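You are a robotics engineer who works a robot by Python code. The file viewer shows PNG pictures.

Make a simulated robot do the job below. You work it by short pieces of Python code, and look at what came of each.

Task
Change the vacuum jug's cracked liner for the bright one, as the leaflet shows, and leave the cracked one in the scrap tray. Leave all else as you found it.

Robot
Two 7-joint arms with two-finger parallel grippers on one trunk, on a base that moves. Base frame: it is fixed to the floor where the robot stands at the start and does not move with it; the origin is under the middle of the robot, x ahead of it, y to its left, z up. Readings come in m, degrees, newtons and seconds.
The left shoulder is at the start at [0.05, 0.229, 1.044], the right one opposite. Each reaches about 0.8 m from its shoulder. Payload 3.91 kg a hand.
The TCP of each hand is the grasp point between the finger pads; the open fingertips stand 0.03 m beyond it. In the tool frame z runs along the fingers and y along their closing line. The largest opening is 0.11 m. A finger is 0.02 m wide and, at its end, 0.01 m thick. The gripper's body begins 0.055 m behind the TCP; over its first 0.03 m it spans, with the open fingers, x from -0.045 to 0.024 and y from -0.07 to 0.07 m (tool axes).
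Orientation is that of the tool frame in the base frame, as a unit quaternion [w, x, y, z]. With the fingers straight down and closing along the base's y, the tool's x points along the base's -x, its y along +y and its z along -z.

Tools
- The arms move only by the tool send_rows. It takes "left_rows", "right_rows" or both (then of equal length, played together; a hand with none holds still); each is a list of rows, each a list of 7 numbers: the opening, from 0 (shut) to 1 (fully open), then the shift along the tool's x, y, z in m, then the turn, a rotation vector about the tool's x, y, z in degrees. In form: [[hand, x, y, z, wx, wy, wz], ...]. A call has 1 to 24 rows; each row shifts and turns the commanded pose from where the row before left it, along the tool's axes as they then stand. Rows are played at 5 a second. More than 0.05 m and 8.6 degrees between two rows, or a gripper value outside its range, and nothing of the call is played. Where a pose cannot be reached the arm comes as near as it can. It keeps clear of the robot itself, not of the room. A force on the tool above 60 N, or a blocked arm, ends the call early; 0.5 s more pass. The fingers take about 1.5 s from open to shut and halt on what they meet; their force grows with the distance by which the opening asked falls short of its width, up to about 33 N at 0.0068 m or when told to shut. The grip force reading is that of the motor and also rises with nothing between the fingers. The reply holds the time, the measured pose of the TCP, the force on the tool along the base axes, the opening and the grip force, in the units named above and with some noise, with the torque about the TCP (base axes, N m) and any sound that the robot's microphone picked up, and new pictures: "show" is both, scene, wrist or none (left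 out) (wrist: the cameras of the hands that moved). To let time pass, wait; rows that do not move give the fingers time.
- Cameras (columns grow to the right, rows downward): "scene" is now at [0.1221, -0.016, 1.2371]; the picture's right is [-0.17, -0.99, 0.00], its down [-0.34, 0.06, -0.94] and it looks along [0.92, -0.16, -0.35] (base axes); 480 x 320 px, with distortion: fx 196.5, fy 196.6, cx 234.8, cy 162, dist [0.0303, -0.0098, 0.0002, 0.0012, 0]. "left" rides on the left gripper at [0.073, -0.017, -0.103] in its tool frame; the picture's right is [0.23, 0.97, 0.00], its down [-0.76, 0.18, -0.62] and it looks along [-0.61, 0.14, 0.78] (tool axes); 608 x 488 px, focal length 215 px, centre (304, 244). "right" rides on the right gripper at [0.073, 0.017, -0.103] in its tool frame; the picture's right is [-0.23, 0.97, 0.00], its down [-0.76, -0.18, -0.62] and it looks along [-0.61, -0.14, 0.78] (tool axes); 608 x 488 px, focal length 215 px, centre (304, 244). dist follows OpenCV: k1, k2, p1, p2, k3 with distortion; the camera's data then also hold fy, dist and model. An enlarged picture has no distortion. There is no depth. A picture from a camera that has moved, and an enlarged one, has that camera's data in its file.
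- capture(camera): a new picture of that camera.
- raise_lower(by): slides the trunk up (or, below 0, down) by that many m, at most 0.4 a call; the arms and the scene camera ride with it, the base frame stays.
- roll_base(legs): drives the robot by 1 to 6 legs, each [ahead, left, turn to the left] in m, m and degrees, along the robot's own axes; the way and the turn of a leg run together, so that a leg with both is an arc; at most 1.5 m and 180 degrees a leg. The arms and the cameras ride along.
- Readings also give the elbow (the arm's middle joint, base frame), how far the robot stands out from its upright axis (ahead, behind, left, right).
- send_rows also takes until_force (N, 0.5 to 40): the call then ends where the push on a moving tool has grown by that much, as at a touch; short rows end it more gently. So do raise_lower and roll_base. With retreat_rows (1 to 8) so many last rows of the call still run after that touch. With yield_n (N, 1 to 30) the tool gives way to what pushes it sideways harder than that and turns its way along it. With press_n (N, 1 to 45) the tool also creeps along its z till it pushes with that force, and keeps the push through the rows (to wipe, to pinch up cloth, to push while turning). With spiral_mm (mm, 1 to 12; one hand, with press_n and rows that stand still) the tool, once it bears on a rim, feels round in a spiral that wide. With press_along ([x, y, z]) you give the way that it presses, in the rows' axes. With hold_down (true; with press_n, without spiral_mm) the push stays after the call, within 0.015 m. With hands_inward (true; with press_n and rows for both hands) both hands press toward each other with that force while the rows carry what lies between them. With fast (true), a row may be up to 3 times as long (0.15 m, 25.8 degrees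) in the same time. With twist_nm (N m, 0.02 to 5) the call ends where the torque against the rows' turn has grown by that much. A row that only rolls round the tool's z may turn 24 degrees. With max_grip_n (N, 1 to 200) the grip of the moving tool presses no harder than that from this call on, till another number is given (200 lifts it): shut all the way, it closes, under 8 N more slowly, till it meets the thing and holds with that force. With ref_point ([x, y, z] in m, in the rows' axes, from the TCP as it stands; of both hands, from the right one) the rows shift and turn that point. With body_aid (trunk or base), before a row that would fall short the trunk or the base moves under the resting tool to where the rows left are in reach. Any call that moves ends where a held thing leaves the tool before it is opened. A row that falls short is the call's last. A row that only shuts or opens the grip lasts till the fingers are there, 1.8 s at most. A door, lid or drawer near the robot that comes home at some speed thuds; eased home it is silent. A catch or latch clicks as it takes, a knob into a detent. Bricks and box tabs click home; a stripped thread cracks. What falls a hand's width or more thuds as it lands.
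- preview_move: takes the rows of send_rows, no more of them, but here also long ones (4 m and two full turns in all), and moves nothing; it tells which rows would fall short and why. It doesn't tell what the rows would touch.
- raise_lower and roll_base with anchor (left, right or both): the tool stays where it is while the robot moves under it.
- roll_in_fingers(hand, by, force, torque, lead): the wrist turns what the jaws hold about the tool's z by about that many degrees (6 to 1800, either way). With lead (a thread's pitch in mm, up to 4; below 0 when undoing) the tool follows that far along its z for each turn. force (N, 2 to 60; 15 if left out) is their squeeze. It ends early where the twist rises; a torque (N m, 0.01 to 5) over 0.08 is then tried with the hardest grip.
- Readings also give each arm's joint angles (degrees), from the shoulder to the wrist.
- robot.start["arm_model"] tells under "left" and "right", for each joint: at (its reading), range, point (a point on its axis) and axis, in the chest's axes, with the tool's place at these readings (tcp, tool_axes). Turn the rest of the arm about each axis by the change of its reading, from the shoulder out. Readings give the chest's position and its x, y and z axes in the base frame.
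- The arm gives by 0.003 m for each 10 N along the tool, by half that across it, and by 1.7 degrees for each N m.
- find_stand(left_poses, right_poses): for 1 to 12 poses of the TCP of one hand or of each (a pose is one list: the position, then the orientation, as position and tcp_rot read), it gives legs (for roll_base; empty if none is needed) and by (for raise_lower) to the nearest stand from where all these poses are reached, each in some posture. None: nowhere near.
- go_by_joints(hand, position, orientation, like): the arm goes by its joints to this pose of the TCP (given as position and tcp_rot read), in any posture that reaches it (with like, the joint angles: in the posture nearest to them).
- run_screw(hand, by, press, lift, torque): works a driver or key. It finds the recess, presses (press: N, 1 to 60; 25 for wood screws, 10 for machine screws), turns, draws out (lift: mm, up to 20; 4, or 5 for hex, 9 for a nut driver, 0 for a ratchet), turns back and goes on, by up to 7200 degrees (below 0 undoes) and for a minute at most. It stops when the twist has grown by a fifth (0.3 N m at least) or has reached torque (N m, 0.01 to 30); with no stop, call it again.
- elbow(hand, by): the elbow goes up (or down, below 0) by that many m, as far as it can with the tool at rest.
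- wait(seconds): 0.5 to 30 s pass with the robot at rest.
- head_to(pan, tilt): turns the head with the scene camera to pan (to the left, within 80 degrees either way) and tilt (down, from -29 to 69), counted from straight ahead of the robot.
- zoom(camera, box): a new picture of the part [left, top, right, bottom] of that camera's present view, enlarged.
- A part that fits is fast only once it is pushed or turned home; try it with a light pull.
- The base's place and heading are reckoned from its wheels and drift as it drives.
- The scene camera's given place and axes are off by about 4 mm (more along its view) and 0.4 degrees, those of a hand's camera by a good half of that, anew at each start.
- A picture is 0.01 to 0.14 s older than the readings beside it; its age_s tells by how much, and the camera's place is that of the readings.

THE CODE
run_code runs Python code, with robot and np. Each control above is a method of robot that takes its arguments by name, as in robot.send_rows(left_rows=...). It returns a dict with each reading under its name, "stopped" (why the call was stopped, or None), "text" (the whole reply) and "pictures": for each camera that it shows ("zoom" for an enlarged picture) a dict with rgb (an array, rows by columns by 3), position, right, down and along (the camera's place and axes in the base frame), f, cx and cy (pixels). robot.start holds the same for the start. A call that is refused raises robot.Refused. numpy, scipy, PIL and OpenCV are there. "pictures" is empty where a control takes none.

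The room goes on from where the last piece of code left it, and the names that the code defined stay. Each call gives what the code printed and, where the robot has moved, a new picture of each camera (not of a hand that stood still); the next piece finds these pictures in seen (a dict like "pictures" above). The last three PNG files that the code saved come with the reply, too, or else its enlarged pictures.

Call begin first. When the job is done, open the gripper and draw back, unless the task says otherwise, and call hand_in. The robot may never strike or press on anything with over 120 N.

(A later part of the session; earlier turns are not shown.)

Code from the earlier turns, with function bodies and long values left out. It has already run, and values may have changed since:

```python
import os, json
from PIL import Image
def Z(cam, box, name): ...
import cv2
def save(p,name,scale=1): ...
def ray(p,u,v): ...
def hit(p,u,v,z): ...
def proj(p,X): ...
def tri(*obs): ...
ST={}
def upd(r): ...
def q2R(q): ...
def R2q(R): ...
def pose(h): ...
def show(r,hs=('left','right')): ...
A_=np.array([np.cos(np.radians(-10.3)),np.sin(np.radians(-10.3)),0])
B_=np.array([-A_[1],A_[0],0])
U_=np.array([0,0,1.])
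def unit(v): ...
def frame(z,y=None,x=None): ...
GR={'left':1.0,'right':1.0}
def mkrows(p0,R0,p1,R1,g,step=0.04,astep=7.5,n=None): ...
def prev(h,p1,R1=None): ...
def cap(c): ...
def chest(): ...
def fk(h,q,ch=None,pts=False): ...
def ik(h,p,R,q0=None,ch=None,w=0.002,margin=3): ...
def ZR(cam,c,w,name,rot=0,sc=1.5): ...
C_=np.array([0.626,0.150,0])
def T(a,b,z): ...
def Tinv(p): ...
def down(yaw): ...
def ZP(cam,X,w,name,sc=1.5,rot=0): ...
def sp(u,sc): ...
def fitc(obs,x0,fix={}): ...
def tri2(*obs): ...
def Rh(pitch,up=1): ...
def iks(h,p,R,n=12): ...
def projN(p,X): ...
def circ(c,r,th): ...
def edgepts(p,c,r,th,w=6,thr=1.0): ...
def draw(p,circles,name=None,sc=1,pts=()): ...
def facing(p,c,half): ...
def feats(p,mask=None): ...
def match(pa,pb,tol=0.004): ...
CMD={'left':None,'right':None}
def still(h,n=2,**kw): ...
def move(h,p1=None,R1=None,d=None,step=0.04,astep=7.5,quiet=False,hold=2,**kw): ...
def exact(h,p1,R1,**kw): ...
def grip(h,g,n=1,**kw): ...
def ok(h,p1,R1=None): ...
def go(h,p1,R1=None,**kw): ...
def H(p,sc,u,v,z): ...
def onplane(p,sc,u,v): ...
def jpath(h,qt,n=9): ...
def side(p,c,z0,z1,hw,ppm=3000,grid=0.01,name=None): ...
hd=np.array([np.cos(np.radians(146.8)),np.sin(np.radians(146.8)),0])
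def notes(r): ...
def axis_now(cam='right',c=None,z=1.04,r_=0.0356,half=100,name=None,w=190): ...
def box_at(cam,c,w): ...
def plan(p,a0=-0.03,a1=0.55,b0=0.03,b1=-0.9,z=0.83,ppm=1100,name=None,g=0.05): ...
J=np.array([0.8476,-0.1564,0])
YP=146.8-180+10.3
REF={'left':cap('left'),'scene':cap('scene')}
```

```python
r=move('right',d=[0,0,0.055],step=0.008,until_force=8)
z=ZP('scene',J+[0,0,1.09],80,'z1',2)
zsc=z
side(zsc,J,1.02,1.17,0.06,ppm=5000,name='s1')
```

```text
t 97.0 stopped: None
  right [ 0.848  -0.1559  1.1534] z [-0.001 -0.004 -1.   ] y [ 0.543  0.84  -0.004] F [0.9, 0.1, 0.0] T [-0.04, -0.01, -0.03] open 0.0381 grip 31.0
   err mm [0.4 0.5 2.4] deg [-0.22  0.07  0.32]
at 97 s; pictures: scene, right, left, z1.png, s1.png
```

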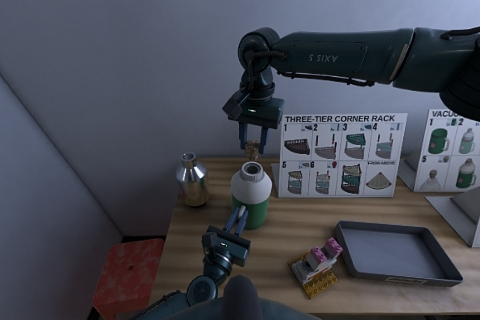

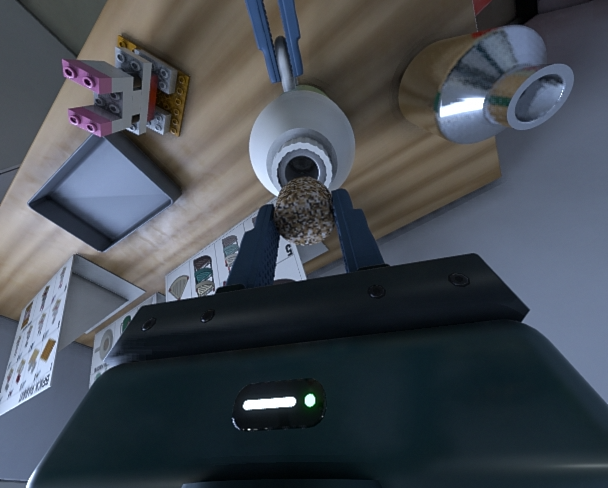

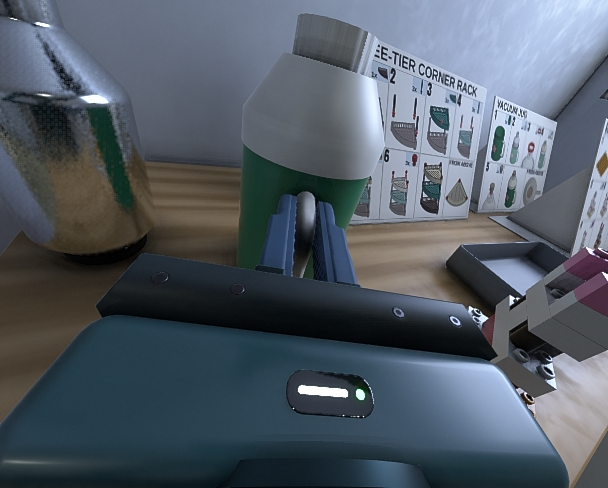

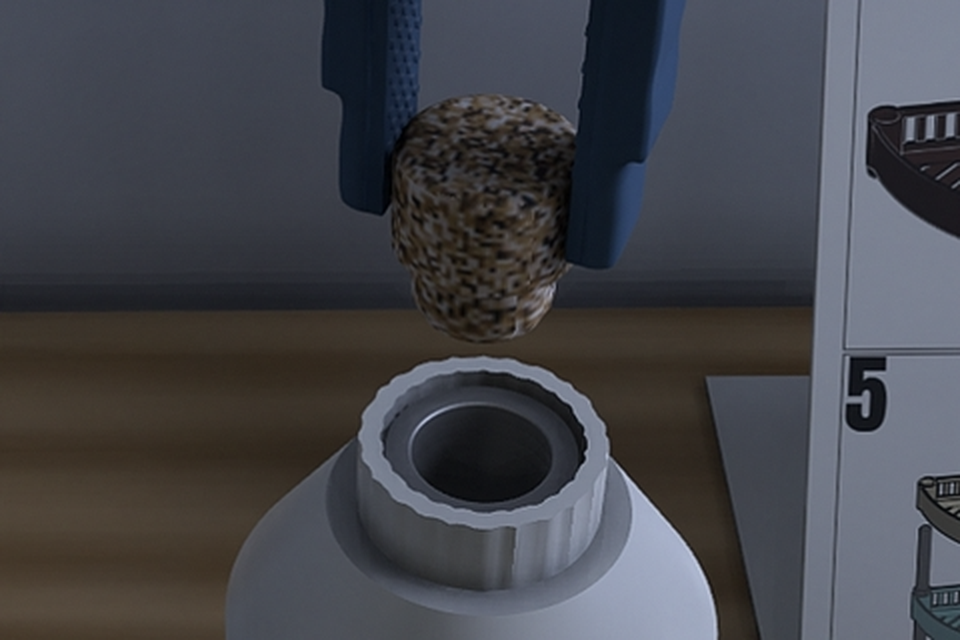

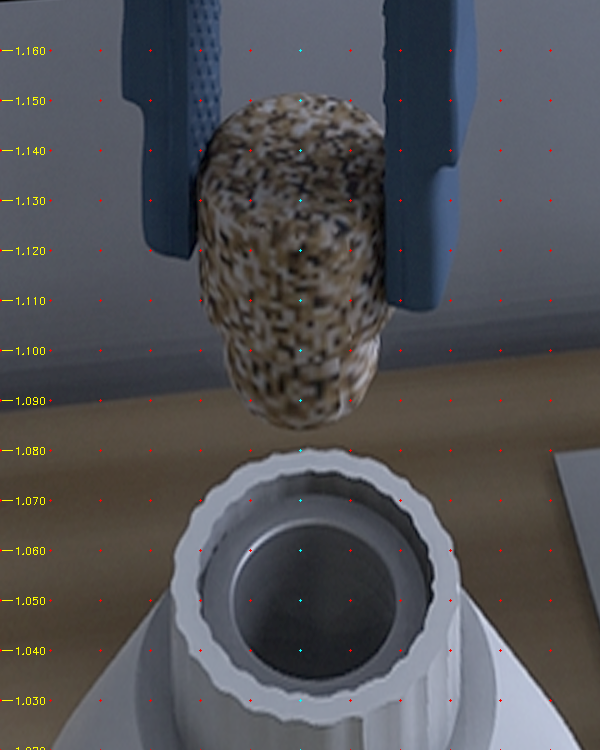

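```python
PC=T(0.275,-0.66,0)
r=go('right',PC+[0,0,1.15],down(0),quiet=True)
r=go('right',PC+[0,0,0.915],down(0)); print(ST['right_joint angles'])
r=move('right',PC+[0,0,0.87],step=0.003,until_force=3)
z=ZP('scene',PC+[0,0,0.86],70,'z1',2)
```

```text
t 101.4 stopped: None
  right [ 0.7814 -0.5485  0.9153] z [ 0.004  0.002 -1.   ] y [0.179 0.984 0.002] F [-0.9, -0.1, 0.4] T [0.03, 0.01, -0.01] open 0.0381 grip 31.4
   err mm [2.8 0.  0.3] deg [ 0.09 -0.24 -0.03]
[80.2, 55.3, -108.7, 66.1, -83.9, 63.1, -169.3]
  NOTE: ["stopped in row 11 (right hand): the force on the tool changed by as much as was asked; the commanded pose now lies on the row's line, as far along as the tool got"]
t 104.2 stopped: stopped in row 11 (right hand): the force on the tool changed by as much as was asked; the commanded pose now lies on the row's line, as far along as the tool got
  right [ 0.7816 -0.548   0.8886] z [ 0.002  0.004 -1.   ] y [0.179 0.984 0.004] F [-0.1, 0.3, 0.3] T [-0.03, -0.01, 0.0] open 0.0381 grip 31.1
   err mm [ 3.   0.5 18.6] deg [ 0.22 -0.13 -0.03]
at 104 s; pictures: scene, right, z1.png
```

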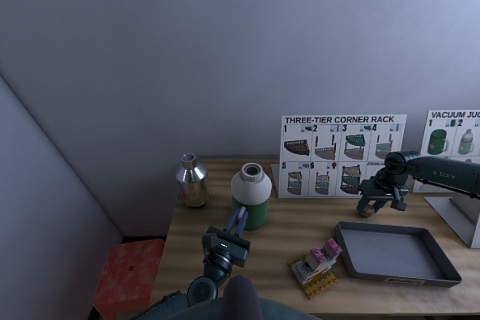

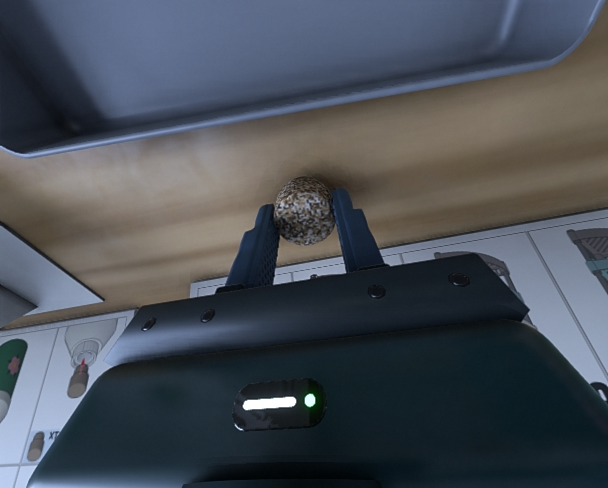

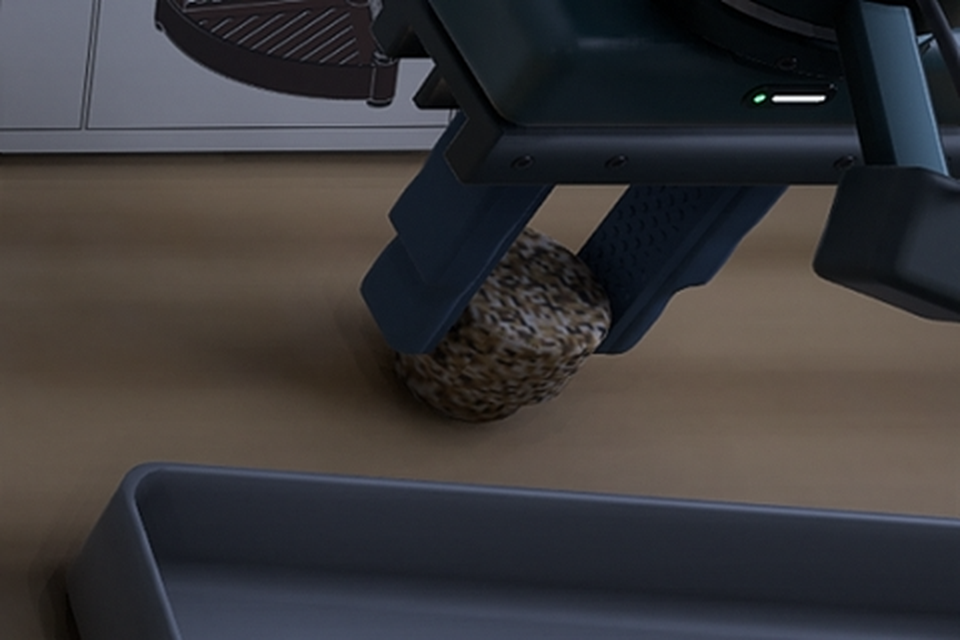

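```python
corkplace=pose('right')
r=grip('right',0.55,max_grip_n=200)
r=move('right',corkplace[0]+[0,0,0.05],down(0),step=0.015,quiet=True)
r=go('right',PC+[0,0,1.15],down(-20),quiet=True)
r=go('right',J+[0,0,1.15],down(YP-60),quiet=True)
r=grip('right',0.68)
r=exact('right',J+[0,0,1.12],down(YP-180)); print(ST['right_joint angles'])
print(axis_now(name='z1',w=200,half=80))
z=ZP('scene',PC+[0,0,0.86],70,'z2',1)
```

```text
t 105.0 stopped: None
  right [ 0.7815 -0.548   0.8886] z [ 0.002  0.004 -1.   ] y [0.179 0.984 0.004] F [-0.4, -0.5, -0.9] T [-0.01, 0.02, 0.0] open 0.06 grip 0.0
t 111.2 stopped: None
  right [ 0.8458 -0.1513  1.151 ] z [ 0.  0. -1.] y [ 0.999 -0.054  0.   ] F [0.1, 0.7, -0.5] T [-0.01, 0.04, -0.01] open 0.0749 grip 0.1
t 115.8 stopped: None
  right [ 0.8484 -0.1584  1.1187] z [-0.002  0.001 -1.   ] y [-0.545 -0.839  0.001] F [0.7, -0.5, 0.3] T [0.0, 0.0, 0.02] open 0.0749 grip 0.1
   err mm [ 0.8 -2.  -1.3] deg [0.03 0.11 0.21]
[108.8, 14.7, -112.1, 80.1, -68.5, 77.0, 82.5]
(array([ 0.8462, -0.1577,  1.04  ,  0.0356]), 0.08)
at 116 s; pictures: scene, right, left, z1.png, z2.png
```

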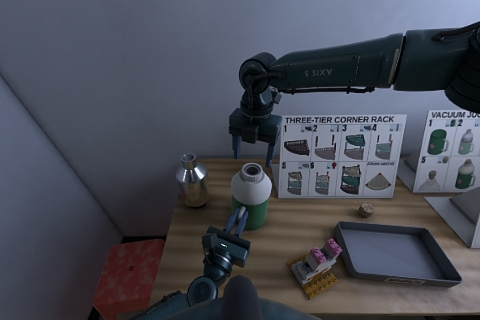

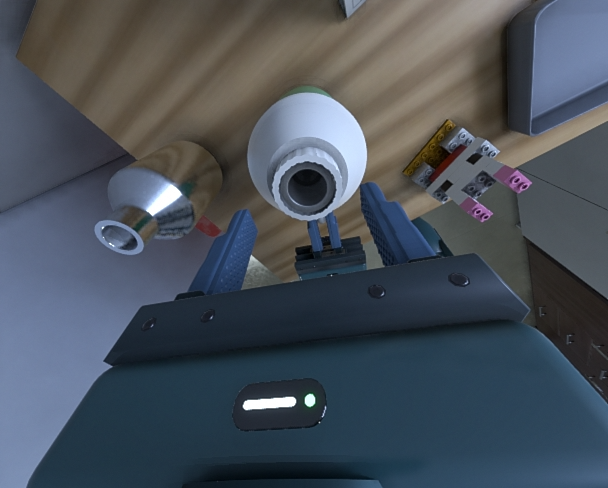

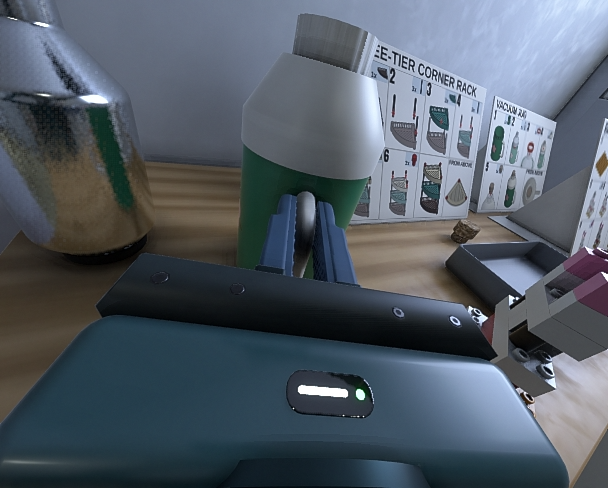

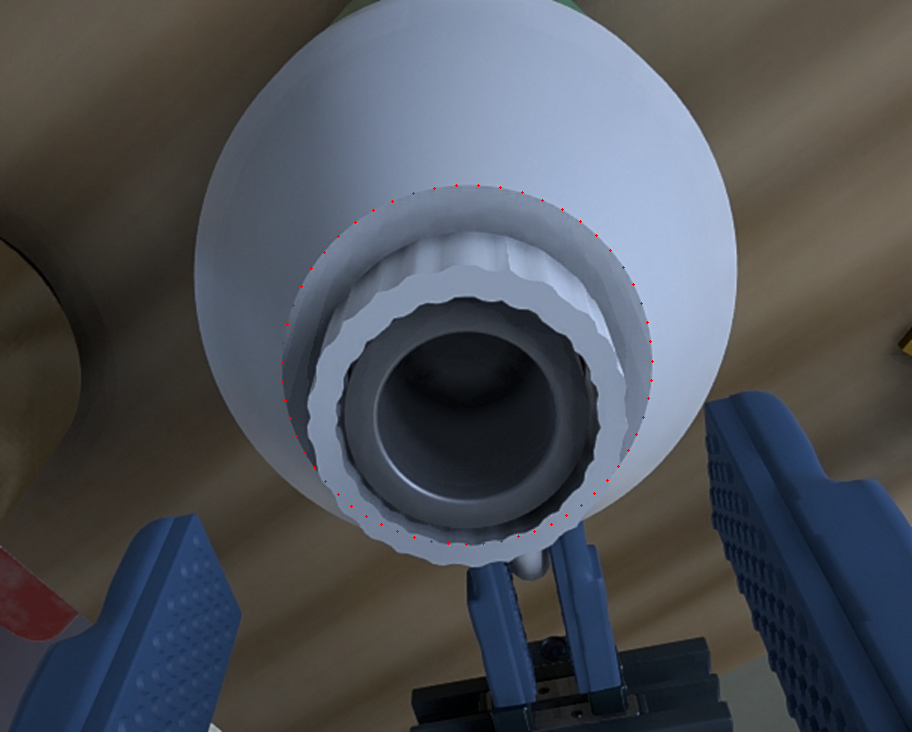

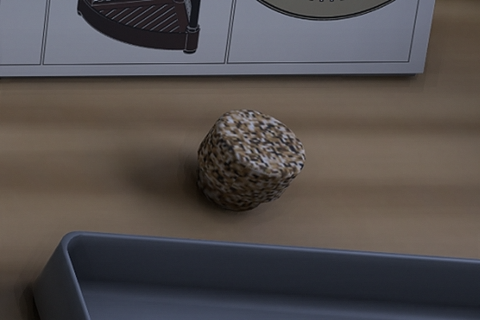

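```python
J=np.array([0.8468,-0.157,0])
REF['zl2']=robot.zoom(camera='left',box=[230,60,400,196])['pictures']['zoom']
REF['zs']=robot.zoom(camera='scene',box=box_at('scene',proj(cap('scene'),J+[0,0,1.01]),80))['pictures']['zoom']
CMD['right']=None
r=move('right',J+[0,0,1.0715],down(YP-180),step=0.008,until_force=5)
CMD['right']=None
r=move('right',J+[0,0,1.0715],down(YP-180))
r=grip('right',0.0,max_grip_n=8); r=show(still('right',3))
r=grip('right',0.0,max_grip_n=200); r=show(still('right',3))
def yawof(h='right'):
    x=pose(h)[1][:,0]; return np.degrees(np.arctan2(-A_[0]*x[1]+A_[1]*x[0],-A_@x))
def twist(deg,per=3,dz=0.0,hold=2,h='right',**kw):
    "deg>0: anticlockwise from above; dz: rise in m over the whole turn"
    n=int(np.ceil(abs(deg)/per))
    rows=[[GR[h],0,0,-dz/n,0,0,-deg/n]]*n+[[GR[h],0,0,0,0,0,0]]*hold
    r=robot.send_rows(**{h+'_rows':rows},**kw); CMD[h]=None; upd(r)
    print('yaw %.1f'%yawof(h),'p',pose(h)[0],'zt',pose(h)[1][:2,2].round(3),'F',r[h+'_ft_force'],'T',r[h+'_wrist_torque'],'op',r[h+'_opening'],'| L',r['left_ft_force'],r['left_wrist_torque'],pose('left')[0]); notes(r)
    return r
print(yawof())
for i in range(3):
    r=twist(3,1.5,twist_nm=1.5)
    if r['stopped']: break
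for f in os.listdir('.'):
    pass
```

```text
t 118.3 stopped: None
  right [ 0.8476 -0.1561  1.0709] z [ 0.005  0.003 -1.   ] y [-0.545 -0.839 -0.005] F [-0.3, -0.8, -0.1] T [0.02, -0.02, 0.01] open 0.0749 grip 0.1
   err mm [ 0.8  0.9 -0.6] deg [ 0.15 -0.29  0.21]
t 119.0 stopped: None
  right [ 0.8466 -0.1568  1.073 ] z [-0.001  0.002 -1.   ] y [-0.55  -0.835 -0.001] F [-0.2, 0.1, 0.2] T [0.01, -0.04, -0.04] open 0.0749 grip 0.1
   err mm [-0.2  0.2  1.5] deg [ 0.14  0.08 -0.15]
t 120.8 stopped: None
  right [ 0.8464 -0.1573  1.073 ] z [-0.002  0.001 -1.   ] y [-0.551 -0.834  0.001] F [-0.6, -2.8, -0.5] T [-0.04, 0.02, 0.05] open 0.0574 grip 9.4
t 121.5 stopped: None
  left [ 0.763  -0.104   0.9568] z [ 0.839 -0.544  0.003] y [-0.544 -0.839  0.001] F [0.7, 1.3, -0.4] T [-0.02, 0.02, 0.08] open 0.0137 grip 32.5
  right [ 0.8465 -0.1572  1.073 ] z [-0.002  0.001 -1.   ] y [-0.551 -0.834  0.001] F [-0.6, -2.5, 1.1] T [-0.01, -0.02, 0.06] open 0.0574 grip 8.5
t 122.2 stopped: None
  right [ 0.8441 -0.1565  1.0718] z [-0.002  0.001 -1.   ] y [-0.55  -0.835  0.001] F [-0.2, -0.8, -0.2] T [0.03, -0.02, 0.0] open 0.0568 grip 31.2
t 122.9 stopped: None
  left [ 0.7629 -0.1042  0.9567] z [ 0.84  -0.542  0.001] y [-0.542 -0.84  -0.   ] F [1.3, 0.8, 0.2] T [-0.01, -0.03, 0.11] open 0.0137 grip 32.6
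  right [ 0.8441 -0.1566  1.0717] z [-0.002  0.001 -1.   ] y [-0.55  -0.835  0.001] F [-0.4, -1.6, 0.5] T [0.03, -0.04, 0.0] open 0.0568 grip 30.9
156.94538063857541
yaw 159.3 p [ 0.8445 -0.1564  1.0718] zt [-0.001  0.002] F [-0.2, 0.0, -0.5] T [0.02, -0.03, -0.29] op 0.0568 | L [0.9, -1.1, 0.1] [0.03, 0.01, 0.28] [ 0.7629 -0.1045  0.9567]
yaw 162.3 p [ 0.8444 -0.1565  1.0718] zt [-0.001  0.002] F [-0.4, 0.5, -3.3] T [-0.03, 0.01, -0.31] op 0.0568 | L [-0.1, -0.7, 1.1] [-0.01, 0.04, 0.25] [ 0.7629 -0.1044  0.9568]
yaw 165.5 p [ 0.8444 -0.1565  1.0718] zt [-0.002  0.002] F [-0.7, -0.6, 0.2] T [0.01, 0.02, -0.25] op 0.0568 | L [0.7, -1.2, 1.1] [0.0, 0.02, 0.23] [ 0.7629 -0.1044  0.9567]
at 126 s; pictures: scene, right, left, 194_zoom.png, 196_zoom.png
```

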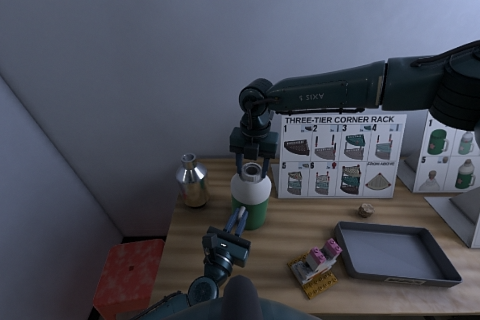

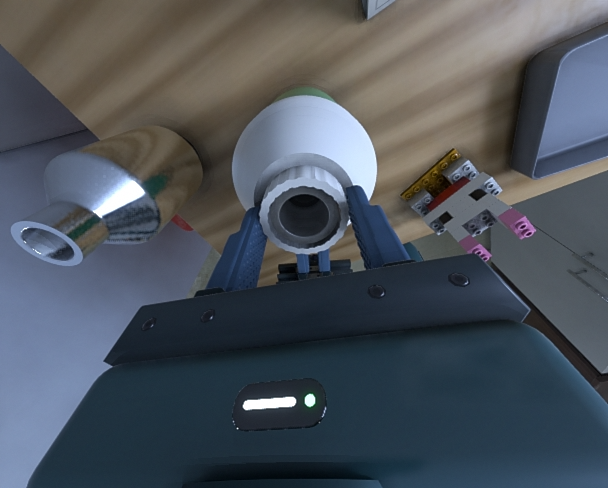

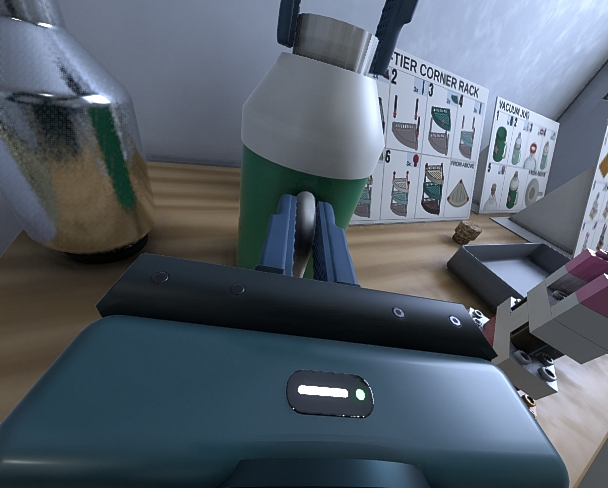

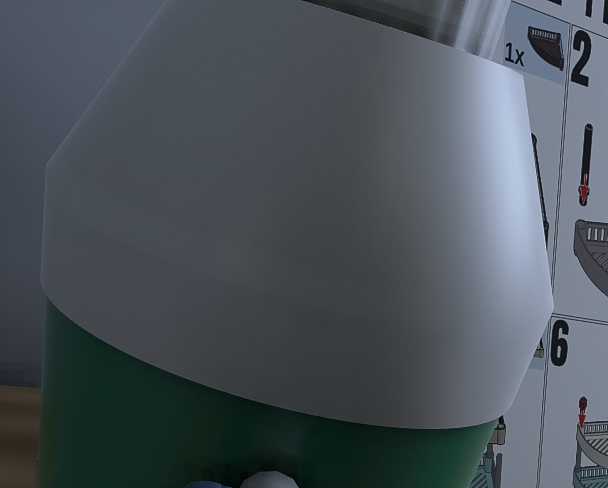

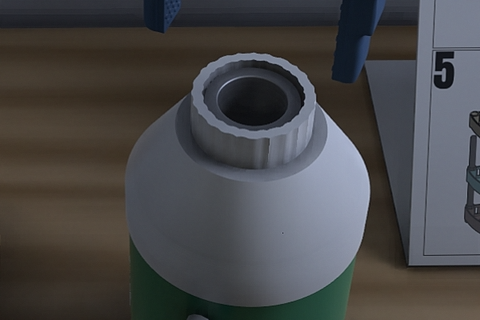

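```python
def skirt(p=None,z0=0.975,w=8):
    "height of the shoulder's lower edge, from the left camera"
    if p is None: p=robot.zoom(camera='left',box=[230,60,400,196])['pictures']['zoom']
    x=np.array([J[0],J[1],z0,0.0585]); ep=edgepts(p,x[:3],x[3],facing(p,x,50),w,thr=3)
    zs_=[]
    for u,v in ep:
        o,d=ray(p,u,v); a=d[:2]@d[:2]; b=2*d[:2]@(o-J)[:2]; c=(o-J)[:2]@(o-J)[:2]-x[3]**2
        t=(-b-np.sqrt(max(b*b-4*a*c,0)))/(2*a); zs_.append(o[2]+t*d[2])
    zs_=np.array(zs_); return round(float(np.median(zs_)),5),len(zs_),np.round(1000*(np.median(zs_[:8])-np.median(zs_[-8:])),2)
print(skirt(REF['zl2'],w=20),skirt(w=20))
x,e=axis_now(half=70); p_,R_=pose('right'); off=R_.T@(np.array([x[0],x[1],p_[2]])-p_); print(x,e,off)
Y0=156.9; TURN=[yawof()-Y0]
r=twist(30,5,dz=0.0003,twist_nm=1.5,ref_point=[float(off[0]),0,0]); print(skirt(w=20))
r=twist(30,5,dz=0.0003,twist_nm=1.5,ref_point=[float(off[0]),0,0]); print(skirt(w=20))
Image.fromarray(cap('scene')['rgb']).save('a.png')
```

```text
(0.97759, 40, np.float64(1.51)) (0.97809, 40, np.float64(1.51))
[ 0.8466 -0.1564  1.04    0.0357] 0.06 [ 0.0019 -0.001  -0.    ]
yaw -164.2 p [ 0.8448 -0.1582  1.0736] zt [0. 0.] F [0.1, -0.9, 1.0] T [0.03, 0.02, 0.0] op 0.0568 | L [0.9, -0.1, 1.1] [0.02, 0.0, 0.14] [ 0.763  -0.104   0.9567]
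(0.97698, 40, np.float64(1.44))
yaw -134.0 p [ 0.8451 -0.1583  1.0729] zt [-0.001 -0.003] F [-0.3, 0.2, 0.7] T [0.02, -0.01, -0.02] op 0.0568 | L [0.7, -0.4, -0.4] [-0.01, 0.0, 0.15] [ 0.763  -0.1042  0.9568]
(0.97742, 40, np.float64(1.32))
at 129 s; pictures: scene, right, a.png
```

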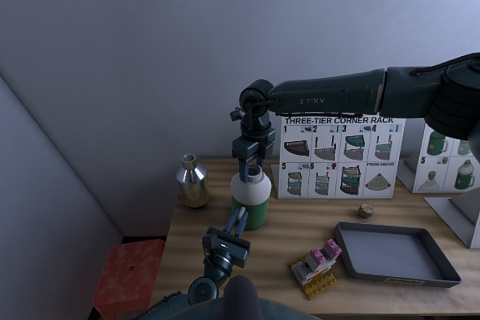

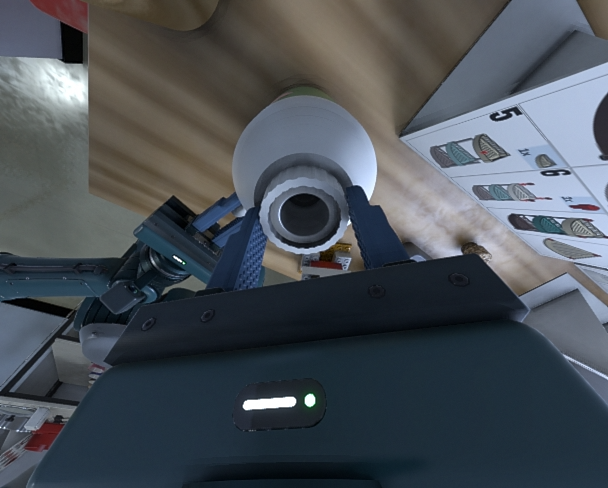

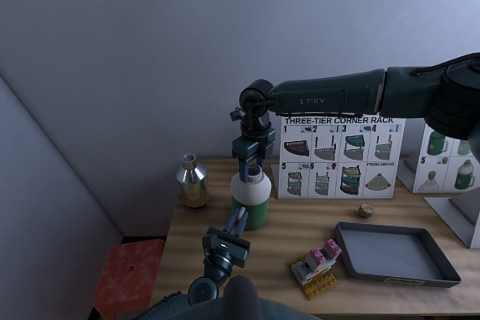

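```python
for i in range(4):
    r=twist(42,6,dz=0.0004,twist_nm=1.0,ref_point=[float(off[0]),0,0]); print(skirt(w=20),ST['right_joint angles'][6])
    if r['stopped']: break
z=ZR('left',(315,128),170,'z1',0,1.3)
```

```text
yaw -91.9 p [ 0.8473 -0.1581  1.0743] zt [-0.003  0.   ] F [-3.4, 0.6, 2.2] T [0.03, 0.02, -0.03] op 0.0568 | L [1.6, 0.1, 0.9] [0.01, 0.01, 0.12] [ 0.7631 -0.1042  0.9569]
(0.97798, 40, np.float64(1.28)) -25.9
yaw -50.1 p [ 0.8477 -0.1582  1.0741] zt [-0.002 -0.003] F [-3.7, -0.7, -0.2] T [0.01, -0.02, -0.03] op 0.0568 | L [1.6, -0.3, 0.8] [0.0, 0.05, 0.16] [ 0.7632 -0.1043  0.9569]
(0.97848, 40, np.float64(1.25)) -67.6
yaw -8.0 p [ 0.8484 -0.1571  1.0752] zt [-0.    -0.002] F [-3.0, -0.8, 0.9] T [-0.02, -0.03, -0.05] op 0.0568 | L [1.9, 1.1, 1.3] [-0.01, 0.1, 0.19] [ 0.7633 -0.1043  0.957 ]
(0.97847, 23, np.float64(-1.24)) -109.4
yaw 34.0 p [ 0.8483 -0.1561  1.0747] zt [ 0.002 -0.002] F [-4.5, -0.1, 0.8] T [0.01, -0.02, -0.05] op 0.0568 | L [3.7, 0.7, 1.3] [-0.02, 0.1, 0.18] [ 0.7633 -0.1044  0.957 ]
(0.9774, 36, np.float64(-1.03)) -151.3
at 137 s; pictures: scene, right, left, z1.png
```

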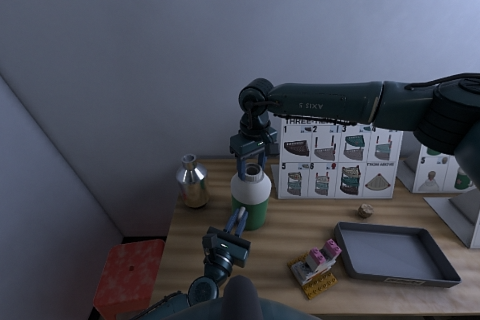

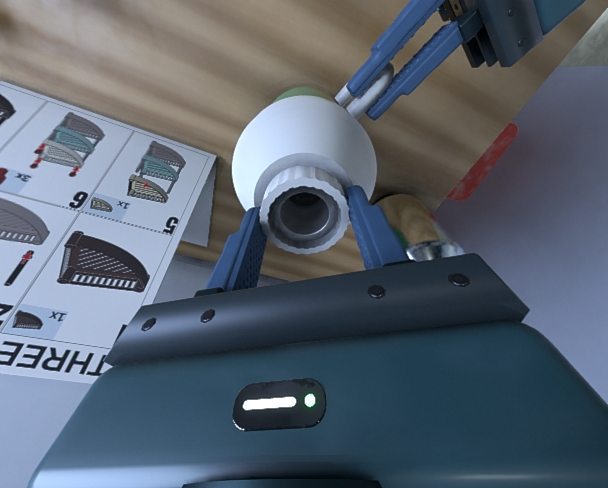

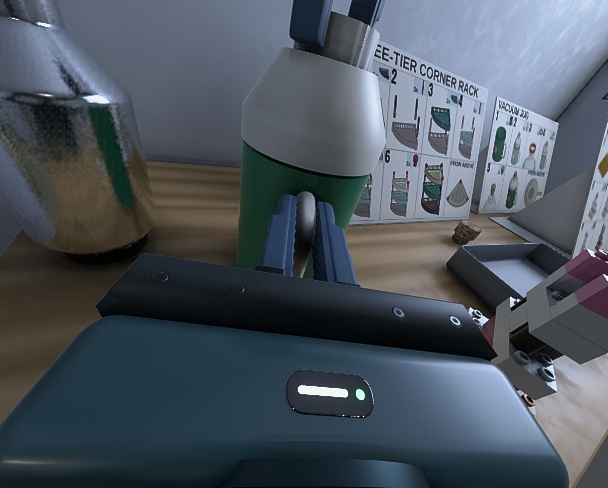

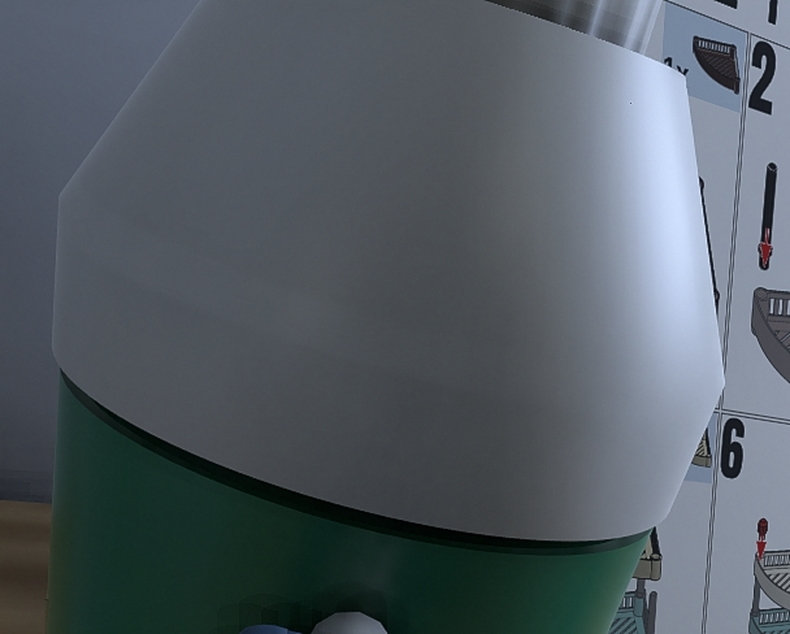

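```python
TOT=34.0+360-156.9
def regrip(yaw,z,op=0.64):
    grip('right',op); CMD['right']=None
    p0,R0=pose('right'); dy=yaw-yaw_cont()
    n=int(np.ceil(abs(dy)/20)); upd(robot.send_rows(right_rows=[[op,0,0,0,0,0,-dy/n]]*n+[[op,0,0,0,0,0,0]]*2))
    CMD['right']=None; move('right',J+[0,0,z],down(yaw),quiet=True,hold=3)
    grip('right',0.0,max_grip_n=200); show(still('right',3))
    x,e=axis_now(half=70,z=z-0.0325); p_,R_=pose('right'); off=R_.T@(np.array([x[0],x[1],p_[2]])-p_); print('axis',x,e,'off',off); return off
def yaw_cont():
    y=yawof(); est=-ST['right_joint angles'][6]-118
    return y+360*round((est-y)/360)
print(yaw_cont())
off=regrip(-206,1.0745)
for i in range(5):
    r=twist(48,6,dz=0.00047,twist_nm=1.0,ref_point=[float(off[0]),0,0])
    if r['stopped']: break
TOT+=yaw_cont()+206; print(TOT)
z=ZR('left',(315,128),170,'z1',0,1.3)
```

```text
33.95351276146394
t 137.3 stopped: None
  right [ 0.8494 -0.1576  1.075 ] z [ 0.    -0.002 -1.   ] y [-0.405  0.914 -0.002] F [-0.2, 0.1, 0.3] T [0.0, 0.03, 0.01] open 0.0708 grip 0.0
t 142.5 stopped: None
  right [ 0.8473 -0.1572  1.0743] z [-0.003 -0.003 -1.   ] y [-0.589 -0.808  0.004] F [0.3, -1.3, 0.4] T [0.03, 0.05, 0.0] open 0.057 grip 32.7
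t 143.2 stopped: None
  left [ 0.763  -0.1042  0.9567] z [ 0.84  -0.543  0.   ] y [-0.543 -0.84   0.   ] F [1.2, 0.4, -0.5] T [-0.01, -0.02, 0.12] open 0.0137 grip 32.6
  right [ 0.8473 -0.1572  1.0743] z [-0.003 -0.003 -1.   ] y [-0.589 -0.808  0.004] F [-0.5, -1.1, 0.2] T [0.03, 0.01, 0.03] open 0.057 grip 32.7
axis [ 0.8469 -0.1575  1.042   0.0358] 0.07 off [-0.0001  0.0005  0.    ]
yaw -157.9 p [ 0.8473 -0.1569  1.0748] zt [ 0.002 -0.004] F [-0.2, -0.2, -0.5] T [-0.04, 0.01, 0.0] op 0.057 | L [1.2, -1.0, 0.5] [-0.01, 0.06, 0.03] [ 0.763  -0.1043  0.9567]
yaw -110.2 p [ 0.846  -0.1585  1.0752] zt [ 0.001 -0.002] F [-0.5, 2.5, -2.9] T [0.19, 0.01, 0.02] op 0.057 | L [0.3, -0.9, 1.3] [0.03, 0.02, -0.03] [ 0.763  -0.1046  0.9568]
yaw -62.1 p [ 0.8461 -0.1572  1.076 ] zt [ 0.003 -0.002] F [-3.0, -0.5, -2.8] T [0.02, -0.02, 0.0] op 0.057 | L [1.1, -1.1, 1.1] [0.02, 0.05, 0.01] [ 0.7632 -0.1046  0.9569]
yaw -13.7 p [ 0.8479 -0.1574  1.077 ] zt [0. 0.] F [-1.5, 0.7, -4.6] T [0.05, -0.06, -0.01] op 0.057 | L [2.0, -0.5, 1.6] [-0.1, 0.03, 0.01] [ 0.7634 -0.1045  0.9569]
yaw 34.1 p [ 0.8468 -0.1577  1.0771] zt [-0.002 -0.   ] F [-1.5, -0.7, -2.5] T [0.09, 0.02, 0.05] op 0.057 | L [0.6, 0.9, 1.4] [-0.07, 0.05, 0.11] [ 0.7633 -0.1045  0.957 ]
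477.16554079025923
at 154 s; pictures: scene, left, z1.png
```

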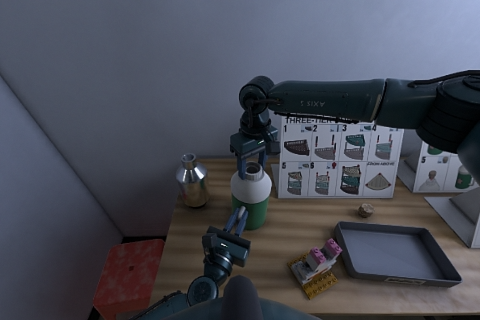

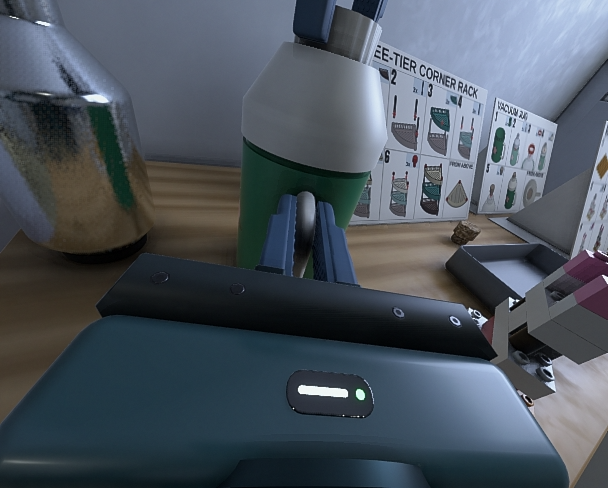

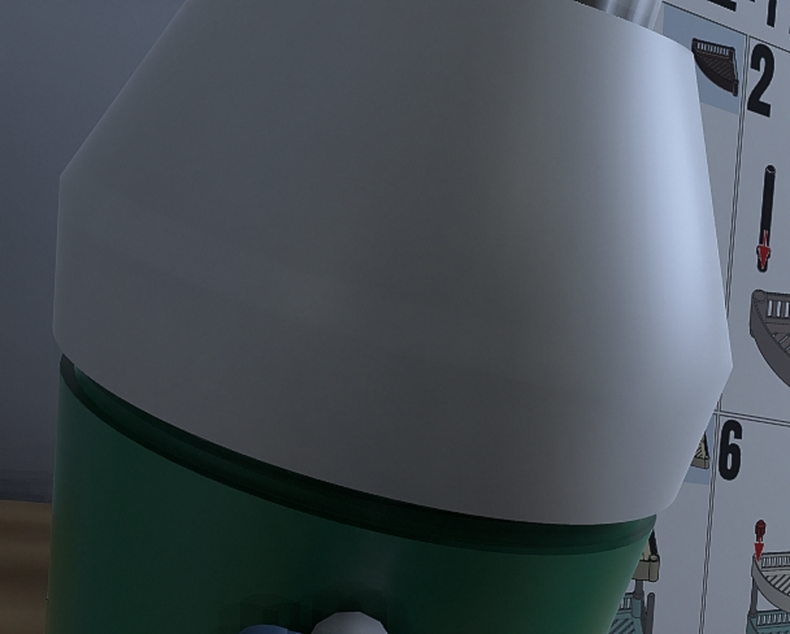

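```python
off=regrip(-206,1.0765)
for i in range(8):
    r=twist(30,6,dz=0.0006 if i<2 else 0.00032,twist_nm=1.0,ref_point=[float(off[0]),0,0],hold=3)
    if r['stopped']: break
print(TOT+yaw_cont()+206)
z=ZR('left',(315,128),170,'z1',0,1.3)
```

```text
t 154.5 stopped: None
  right [ 0.8472 -0.1568  1.078 ] z [ 0.  0. -1.] y [-0.403  0.915  0.   ] F [0.1, 0.3, -0.2] T [-0.02, 0.0, 0.01] open 0.0709 grip 0.1
t 159.9 stopped: None
  right [ 0.8475 -0.1569  1.0777] z [-0.003 -0.003 -1.   ] y [-0.591 -0.806  0.004] F [-0.5, -1.3, 0.0] T [-0.01, -0.02, -0.01] open 0.057 grip 32.9
t 160.6 stopped: None
  left [ 0.7631 -0.1041  0.9567] z [ 0.841 -0.542  0.   ] y [-0.542 -0.841  0.001] F [1.6, 1.2, -0.5] T [-0.03, 0.02, 0.1] open 0.0137 grip 32.6
  right [ 0.8475 -0.1569  1.0777] z [-0.003 -0.003 -1.   ] y [-0.591 -0.806  0.004] F [-0.9, -1.3, -0.7] T [-0.01, -0.02, 0.0] open 0.057 grip 33.4
axis [ 0.8464 -0.1556  1.044   0.0362] 0.11 off [-0.0017 -0.0004 -0.    ]
yaw -175.7 p [ 0.8472 -0.1565  1.0772] zt [-0.002 -0.006] F [-1.2, -2.7, 0.3] T [-0.02, -0.01, -0.02] op 0.057 | L [1.6, 1.2, 1.2] [-0.07, 0.04, 0.16] [ 0.7631 -0.104   0.9568]
yaw -145.8 p [ 0.8471 -0.1565  1.0775] zt [ 0.001 -0.006] F [-1.5, -4.0, 1.9] T [-0.18, 0.04, -0.02] op 0.057 | L [1.0, 1.7, 0.3] [-0.05, 0.03, 0.25] [ 0.763  -0.104   0.9568]
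yaw -115.8 p [ 0.8471 -0.1573  1.0787] zt [ 0.005 -0.004] F [0.5, -3.4, -2.1] T [-0.25, -0.19, -0.02] op 0.057 | L [0.4, 3.7, 0.1] [-0.09, -0.02, 0.22] [ 0.7628 -0.1037  0.9568]
yaw -85.5 p [ 0.8466 -0.157   1.0792] zt [ 0.003 -0.006] F [2.2, -3.4, -2.6] T [-0.02, -0.2, -0.04] op 0.057 | L [-0.5, 2.8, 0.3] [-0.16, -0.03, 0.25] [ 0.7625 -0.1036  0.9567]
yaw -55.6 p [ 0.8455 -0.1558  1.0778] zt [ 0.008 -0.003] F [2.8, -3.2, -1.8] T [-0.05, -0.26, 0.0] op 0.057 | L [-1.1, 4.2, 0.2] [-0.13, -0.11, 0.21] [ 0.7616 -0.1039  0.9573]
yaw -25.6 p [ 0.8448 -0.1553  1.0788] zt [ 0.008 -0.002] F [2.5, -3.8, -0.3] T [0.0, 0.03, -0.04] op 0.057 | L [-2.6, 2.6, 0.2] [-0.17, -0.13, 0.22] [ 0.7611 -0.1038  0.9572]
yaw 4.2 p [ 0.8456 -0.157   1.0801] zt [ 0.004 -0.   ] F [2.9, -2.8, -1.9] T [-0.06, -0.04, -0.06] op 0.057 | L [-2.1, 3.0, -0.4] [-0.12, -0.16, 0.12] [ 0.7603 -0.1036  0.9571]
yaw 34.3 p [ 0.8438 -0.1577  1.0793] zt [ 0.006 -0.001] F [2.9, -1.5, -3.3] T [0.01, 0.03, -0.05] op 0.057 | L [-1.7, 1.8, -0.3] [-0.07, -0.14, 0.03] [ 0.7612 -0.1044  0.9566]
717.4794580911188
at 174 s; pictures: scene, left, z1.png
```

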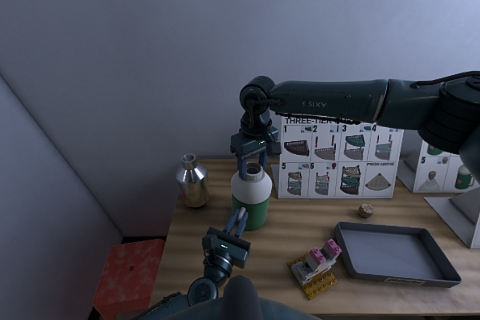

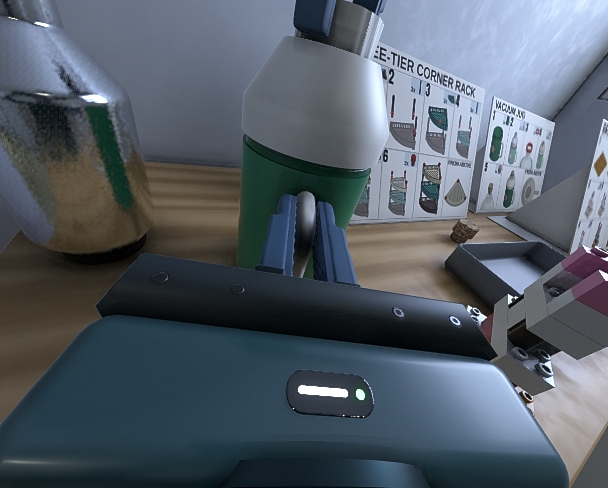

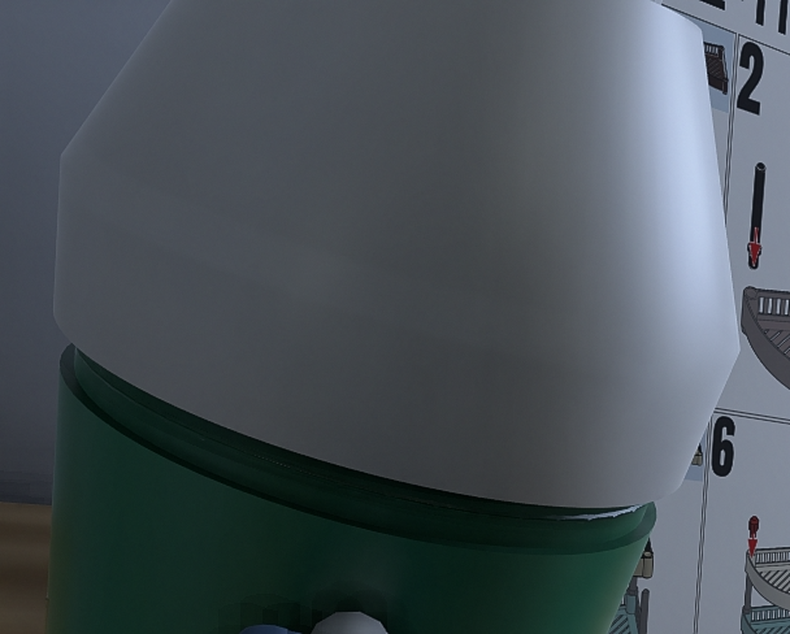

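```python
TOT=717.5
for i in range(3):
    r=robot.send_rows(right_rows=[[0,0,0,-0.0012,0,0,0]]+[[0,0,0,0,0,0,0]]*3); show(r); notes(r)
    if r['right_ft_force'][2]<-6: break
z=ZR('left',(315,128),170,'z1',0,1.3)
```

```text
t 175.1 stopped: None
  left [ 0.7612 -0.1044  0.9566] z [ 0.837 -0.548  0.004] y [-0.548 -0.837 -0.001] F [-3.4, 1.3, 0.5] T [-0.12, -0.18, 0.01] open 0.0137 grip 32.7
  right [ 0.8437 -0.1579  1.0794] z [ 0.006 -0.001 -1.   ] y [-0.407  0.913 -0.003] F [1.5, -0.3, -5.3] T [0.07, -0.02, -0.03] open 0.057 grip 32.6
t 176.0 stopped: None
  left [ 0.7614 -0.1045  0.9571] z [ 0.838 -0.546  0.006] y [-0.546 -0.838 -0.   ] F [-2.9, 1.3, -0.2] T [-0.08, -0.19, -0.03] open 0.0137 grip 32.9
  right [ 0.8436 -0.1588  1.0809] z [ 0.006 -0.001 -1.   ] y [-0.407  0.913 -0.003] F [3.0, -1.3, -5.9] T [-0.04, -0.08, -0.01] open 0.057 grip 32.9
t 176.9 stopped: None
  left [ 0.7617 -0.1052  0.9581] z [ 0.838 -0.545  0.009] y [-0.545 -0.838  0.   ] F [-1.6, 1.9, 1.2] T [-0.16, -0.19, -0.02] open 0.0137 grip 32.7
  right [ 0.8435 -0.1575  1.0817] z [ 0.007 -0.005 -1.   ] y [-0.407  0.913 -0.007] F [2.4, -1.2, -6.7] T [-0.08, -0.17, -0.05] open 0.057 grip 32.9
at 177 s; pictures: scene, left, z1.png
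```

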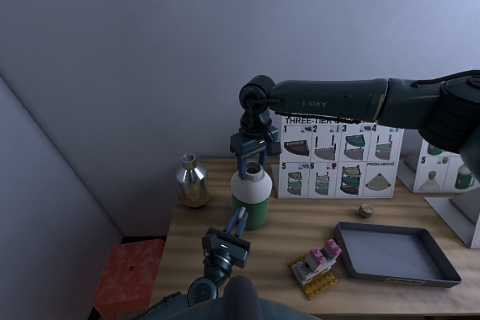

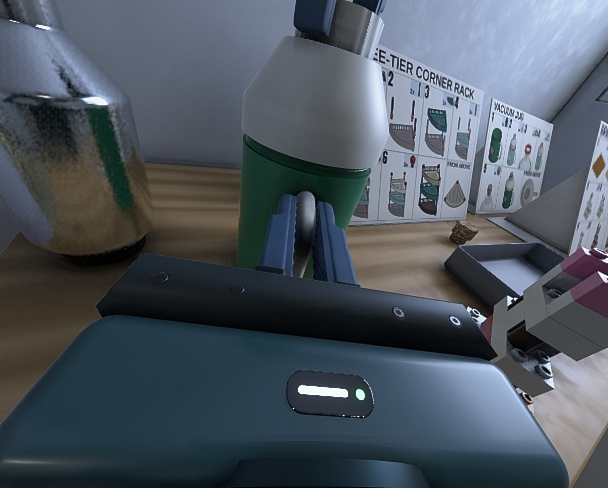

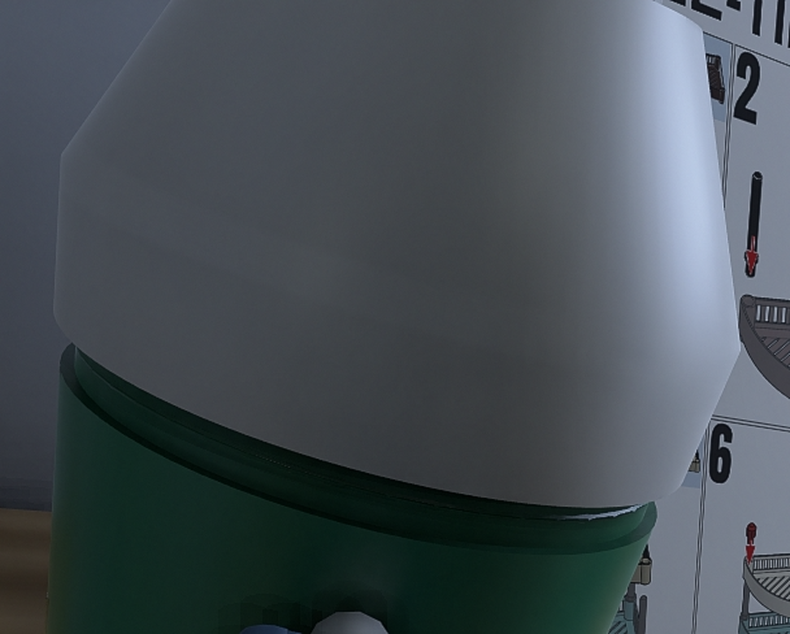

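```python
r=robot.send_rows(right_rows=[[0,0,0,0.0012,0,0,0]]*3+[[0,0,0,0,0,0,0]]*2); show(r)
def regrip(yaw,z,zl,op=0.64):
    global J
    grip('right',op); CMD['right']=None
    p0,R0=pose('right'); dy=yaw-yaw_cont()
    n=int(np.ceil(abs(dy)/20)); upd(robot.send_rows(right_rows=[[op,0,0,0,0,0,-dy/n]]*n+[[op,0,0,0,0,0,0]]*2))
    x,e=axis_now(half=70,z=zl); print('axis',x,e)
    if e<0.4 and np.hypot(*(x[:2]-J[:2]))<0.005: J=np.array([x[0],x[1],0])
    CMD['right']=None; move('right',J+[0,0,z],down(yaw),quiet=True,hold=3)
    grip('right',0.0,max_grip_n=200); show(still('right',3))
regrip(-206,1.0790,1.047)
for i in range(8):
    r=twist(30,6,dz=0.0005 if i<2 else 0.00032,twist_nm=1.0,hold=3)
    if r['stopped']: break
print(TOT+yaw_cont()+206)
z=ZR('left',(315,128),170,'z1',0,1.3)
```

```text
t 178.0 stopped: None
  left [ 0.7615 -0.104   0.9565] z [ 0.838 -0.545  0.004] y [-0.545 -0.838 -0.001] F [-2.3, 1.5, -0.1] T [-0.1, -0.17, -0.04] open 0.0137 grip 32.4
  right [ 0.8448 -0.1578  1.0806] z [ 0.004  0.001 -1.   ] y [-0.407  0.913 -0.001] F [2.7, -1.6, -3.2] T [-0.05, -0.04, -0.01] open 0.057 grip 33.3
t 179.5 stopped: None
  right [ 0.8463 -0.1584  1.0798] z [-0.     0.002 -1.   ] y [-0.405  0.914  0.002] F [0.3, 0.0, -1.0] T [0.0, 0.0, 0.0] open 0.071 grip 0.0
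axis [ 0.8458 -0.156   1.047   0.0362] 0.03
t 184.9 stopped: None
  right [ 0.843  -0.1571  1.0799] z [-0.002 -0.006 -1.   ] y [-0.593 -0.805  0.006] F [-0.4, -0.8, -0.2] T [0.02, 0.0, 0.01] open 0.057 grip 32.5
t 185.6 stopped: None
  left [ 0.7625 -0.1042  0.9571] z [ 0.84  -0.543  0.   ] y [-0.543 -0.84   0.   ] F [0.5, 1.6, 0.7] T [0.04, 0.06, 0.09] open 0.0137 grip 33.1
  right [ 0.843  -0.1571  1.0799] z [ 0.    -0.006 -1.   ] y [-0.593 -0.805  0.005] F [0.4, -1.2, 0.1] T [0.03, -0.02, 0.0] open 0.057 grip 33.2
yaw -175.8 p [ 0.8433 -0.1572  1.0805] zt [-0.002 -0.008] F [-3.2, -2.9, -0.4] T [-0.04, -0.03, -0.05] op 0.057 | L [1.7, 2.1, 0.9] [-0.05, 0.11, 0.26] [ 0.7627 -0.1043  0.9573]
yaw -146.0 p [ 0.8454 -0.1576  1.0807] zt [ 0.001 -0.006] F [-1.2, -2.3, -1.0] T [-0.09, -0.18, 0.03] op 0.057 | L [1.9, 1.9, 0.6] [-0.01, 0.12, 0.21] [ 0.7625 -0.1042  0.9572]
yaw -116.1 p [ 0.8459 -0.1575  1.0811] zt [ 0.002 -0.008] F [-1.3, -2.4, -0.9] T [-0.2, 0.0, 0.0] op 0.057 | L [1.3, 1.6, 0.1] [-0.09, 0.09, 0.25] [ 0.7626 -0.1032  0.9568]
yaw -85.8 p [ 0.8474 -0.1567  1.0798] zt [ 0.002 -0.009] F [-1.6, -2.1, -0.9] T [-0.04, -0.24, -0.04] op 0.057 | L [0.9, 2.7, 0.0] [-0.15, 0.1, 0.25] [ 0.7625 -0.103   0.9569]
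yaw -56.1 p [ 0.8471 -0.1566  1.0802] zt [ 0.004 -0.005] F [1.1, -3.5, -1.9] T [-0.08, -0.23, -0.01] op 0.057 | L [-0.8, 2.0, 0.9] [-0.14, 0.01, 0.22] [ 0.7632 -0.1038  0.9563]
yaw -26.1 p [ 0.8454 -0.1571  1.0809] zt [ 0.006 -0.002] F [0.4, -2.7, -3.5] T [0.04, -0.07, 0.03] op 0.057 | L [-2.1, 3.3, 0.4] [-0.15, -0.09, 0.18] [ 0.7628 -0.1041  0.9562]
yaw 4.0 p [ 0.8457 -0.158   1.0824] zt [-0.004 -0.002] F [0.2, 0.0, -0.2] T [-0.02, -0.01, -0.01] op 0.057 | L [-1.7, -0.5, -0.4] [0.06, 0.05, -0.02] [ 0.7623 -0.104   0.9557]
yaw 34.0 p [ 0.845  -0.1567  1.0841] zt [-0.002 -0.002] F [0.8, -0.6, -0.4] T [-0.01, -0.01, 0.02] op 0.057 | L [-0.8, 0.3, 1.6] [0.09, 0.08, -0.03] [ 0.7625 -0.1038  0.9556]
957.4533029299961
at 199 s; pictures: scene, left, z1.png
```

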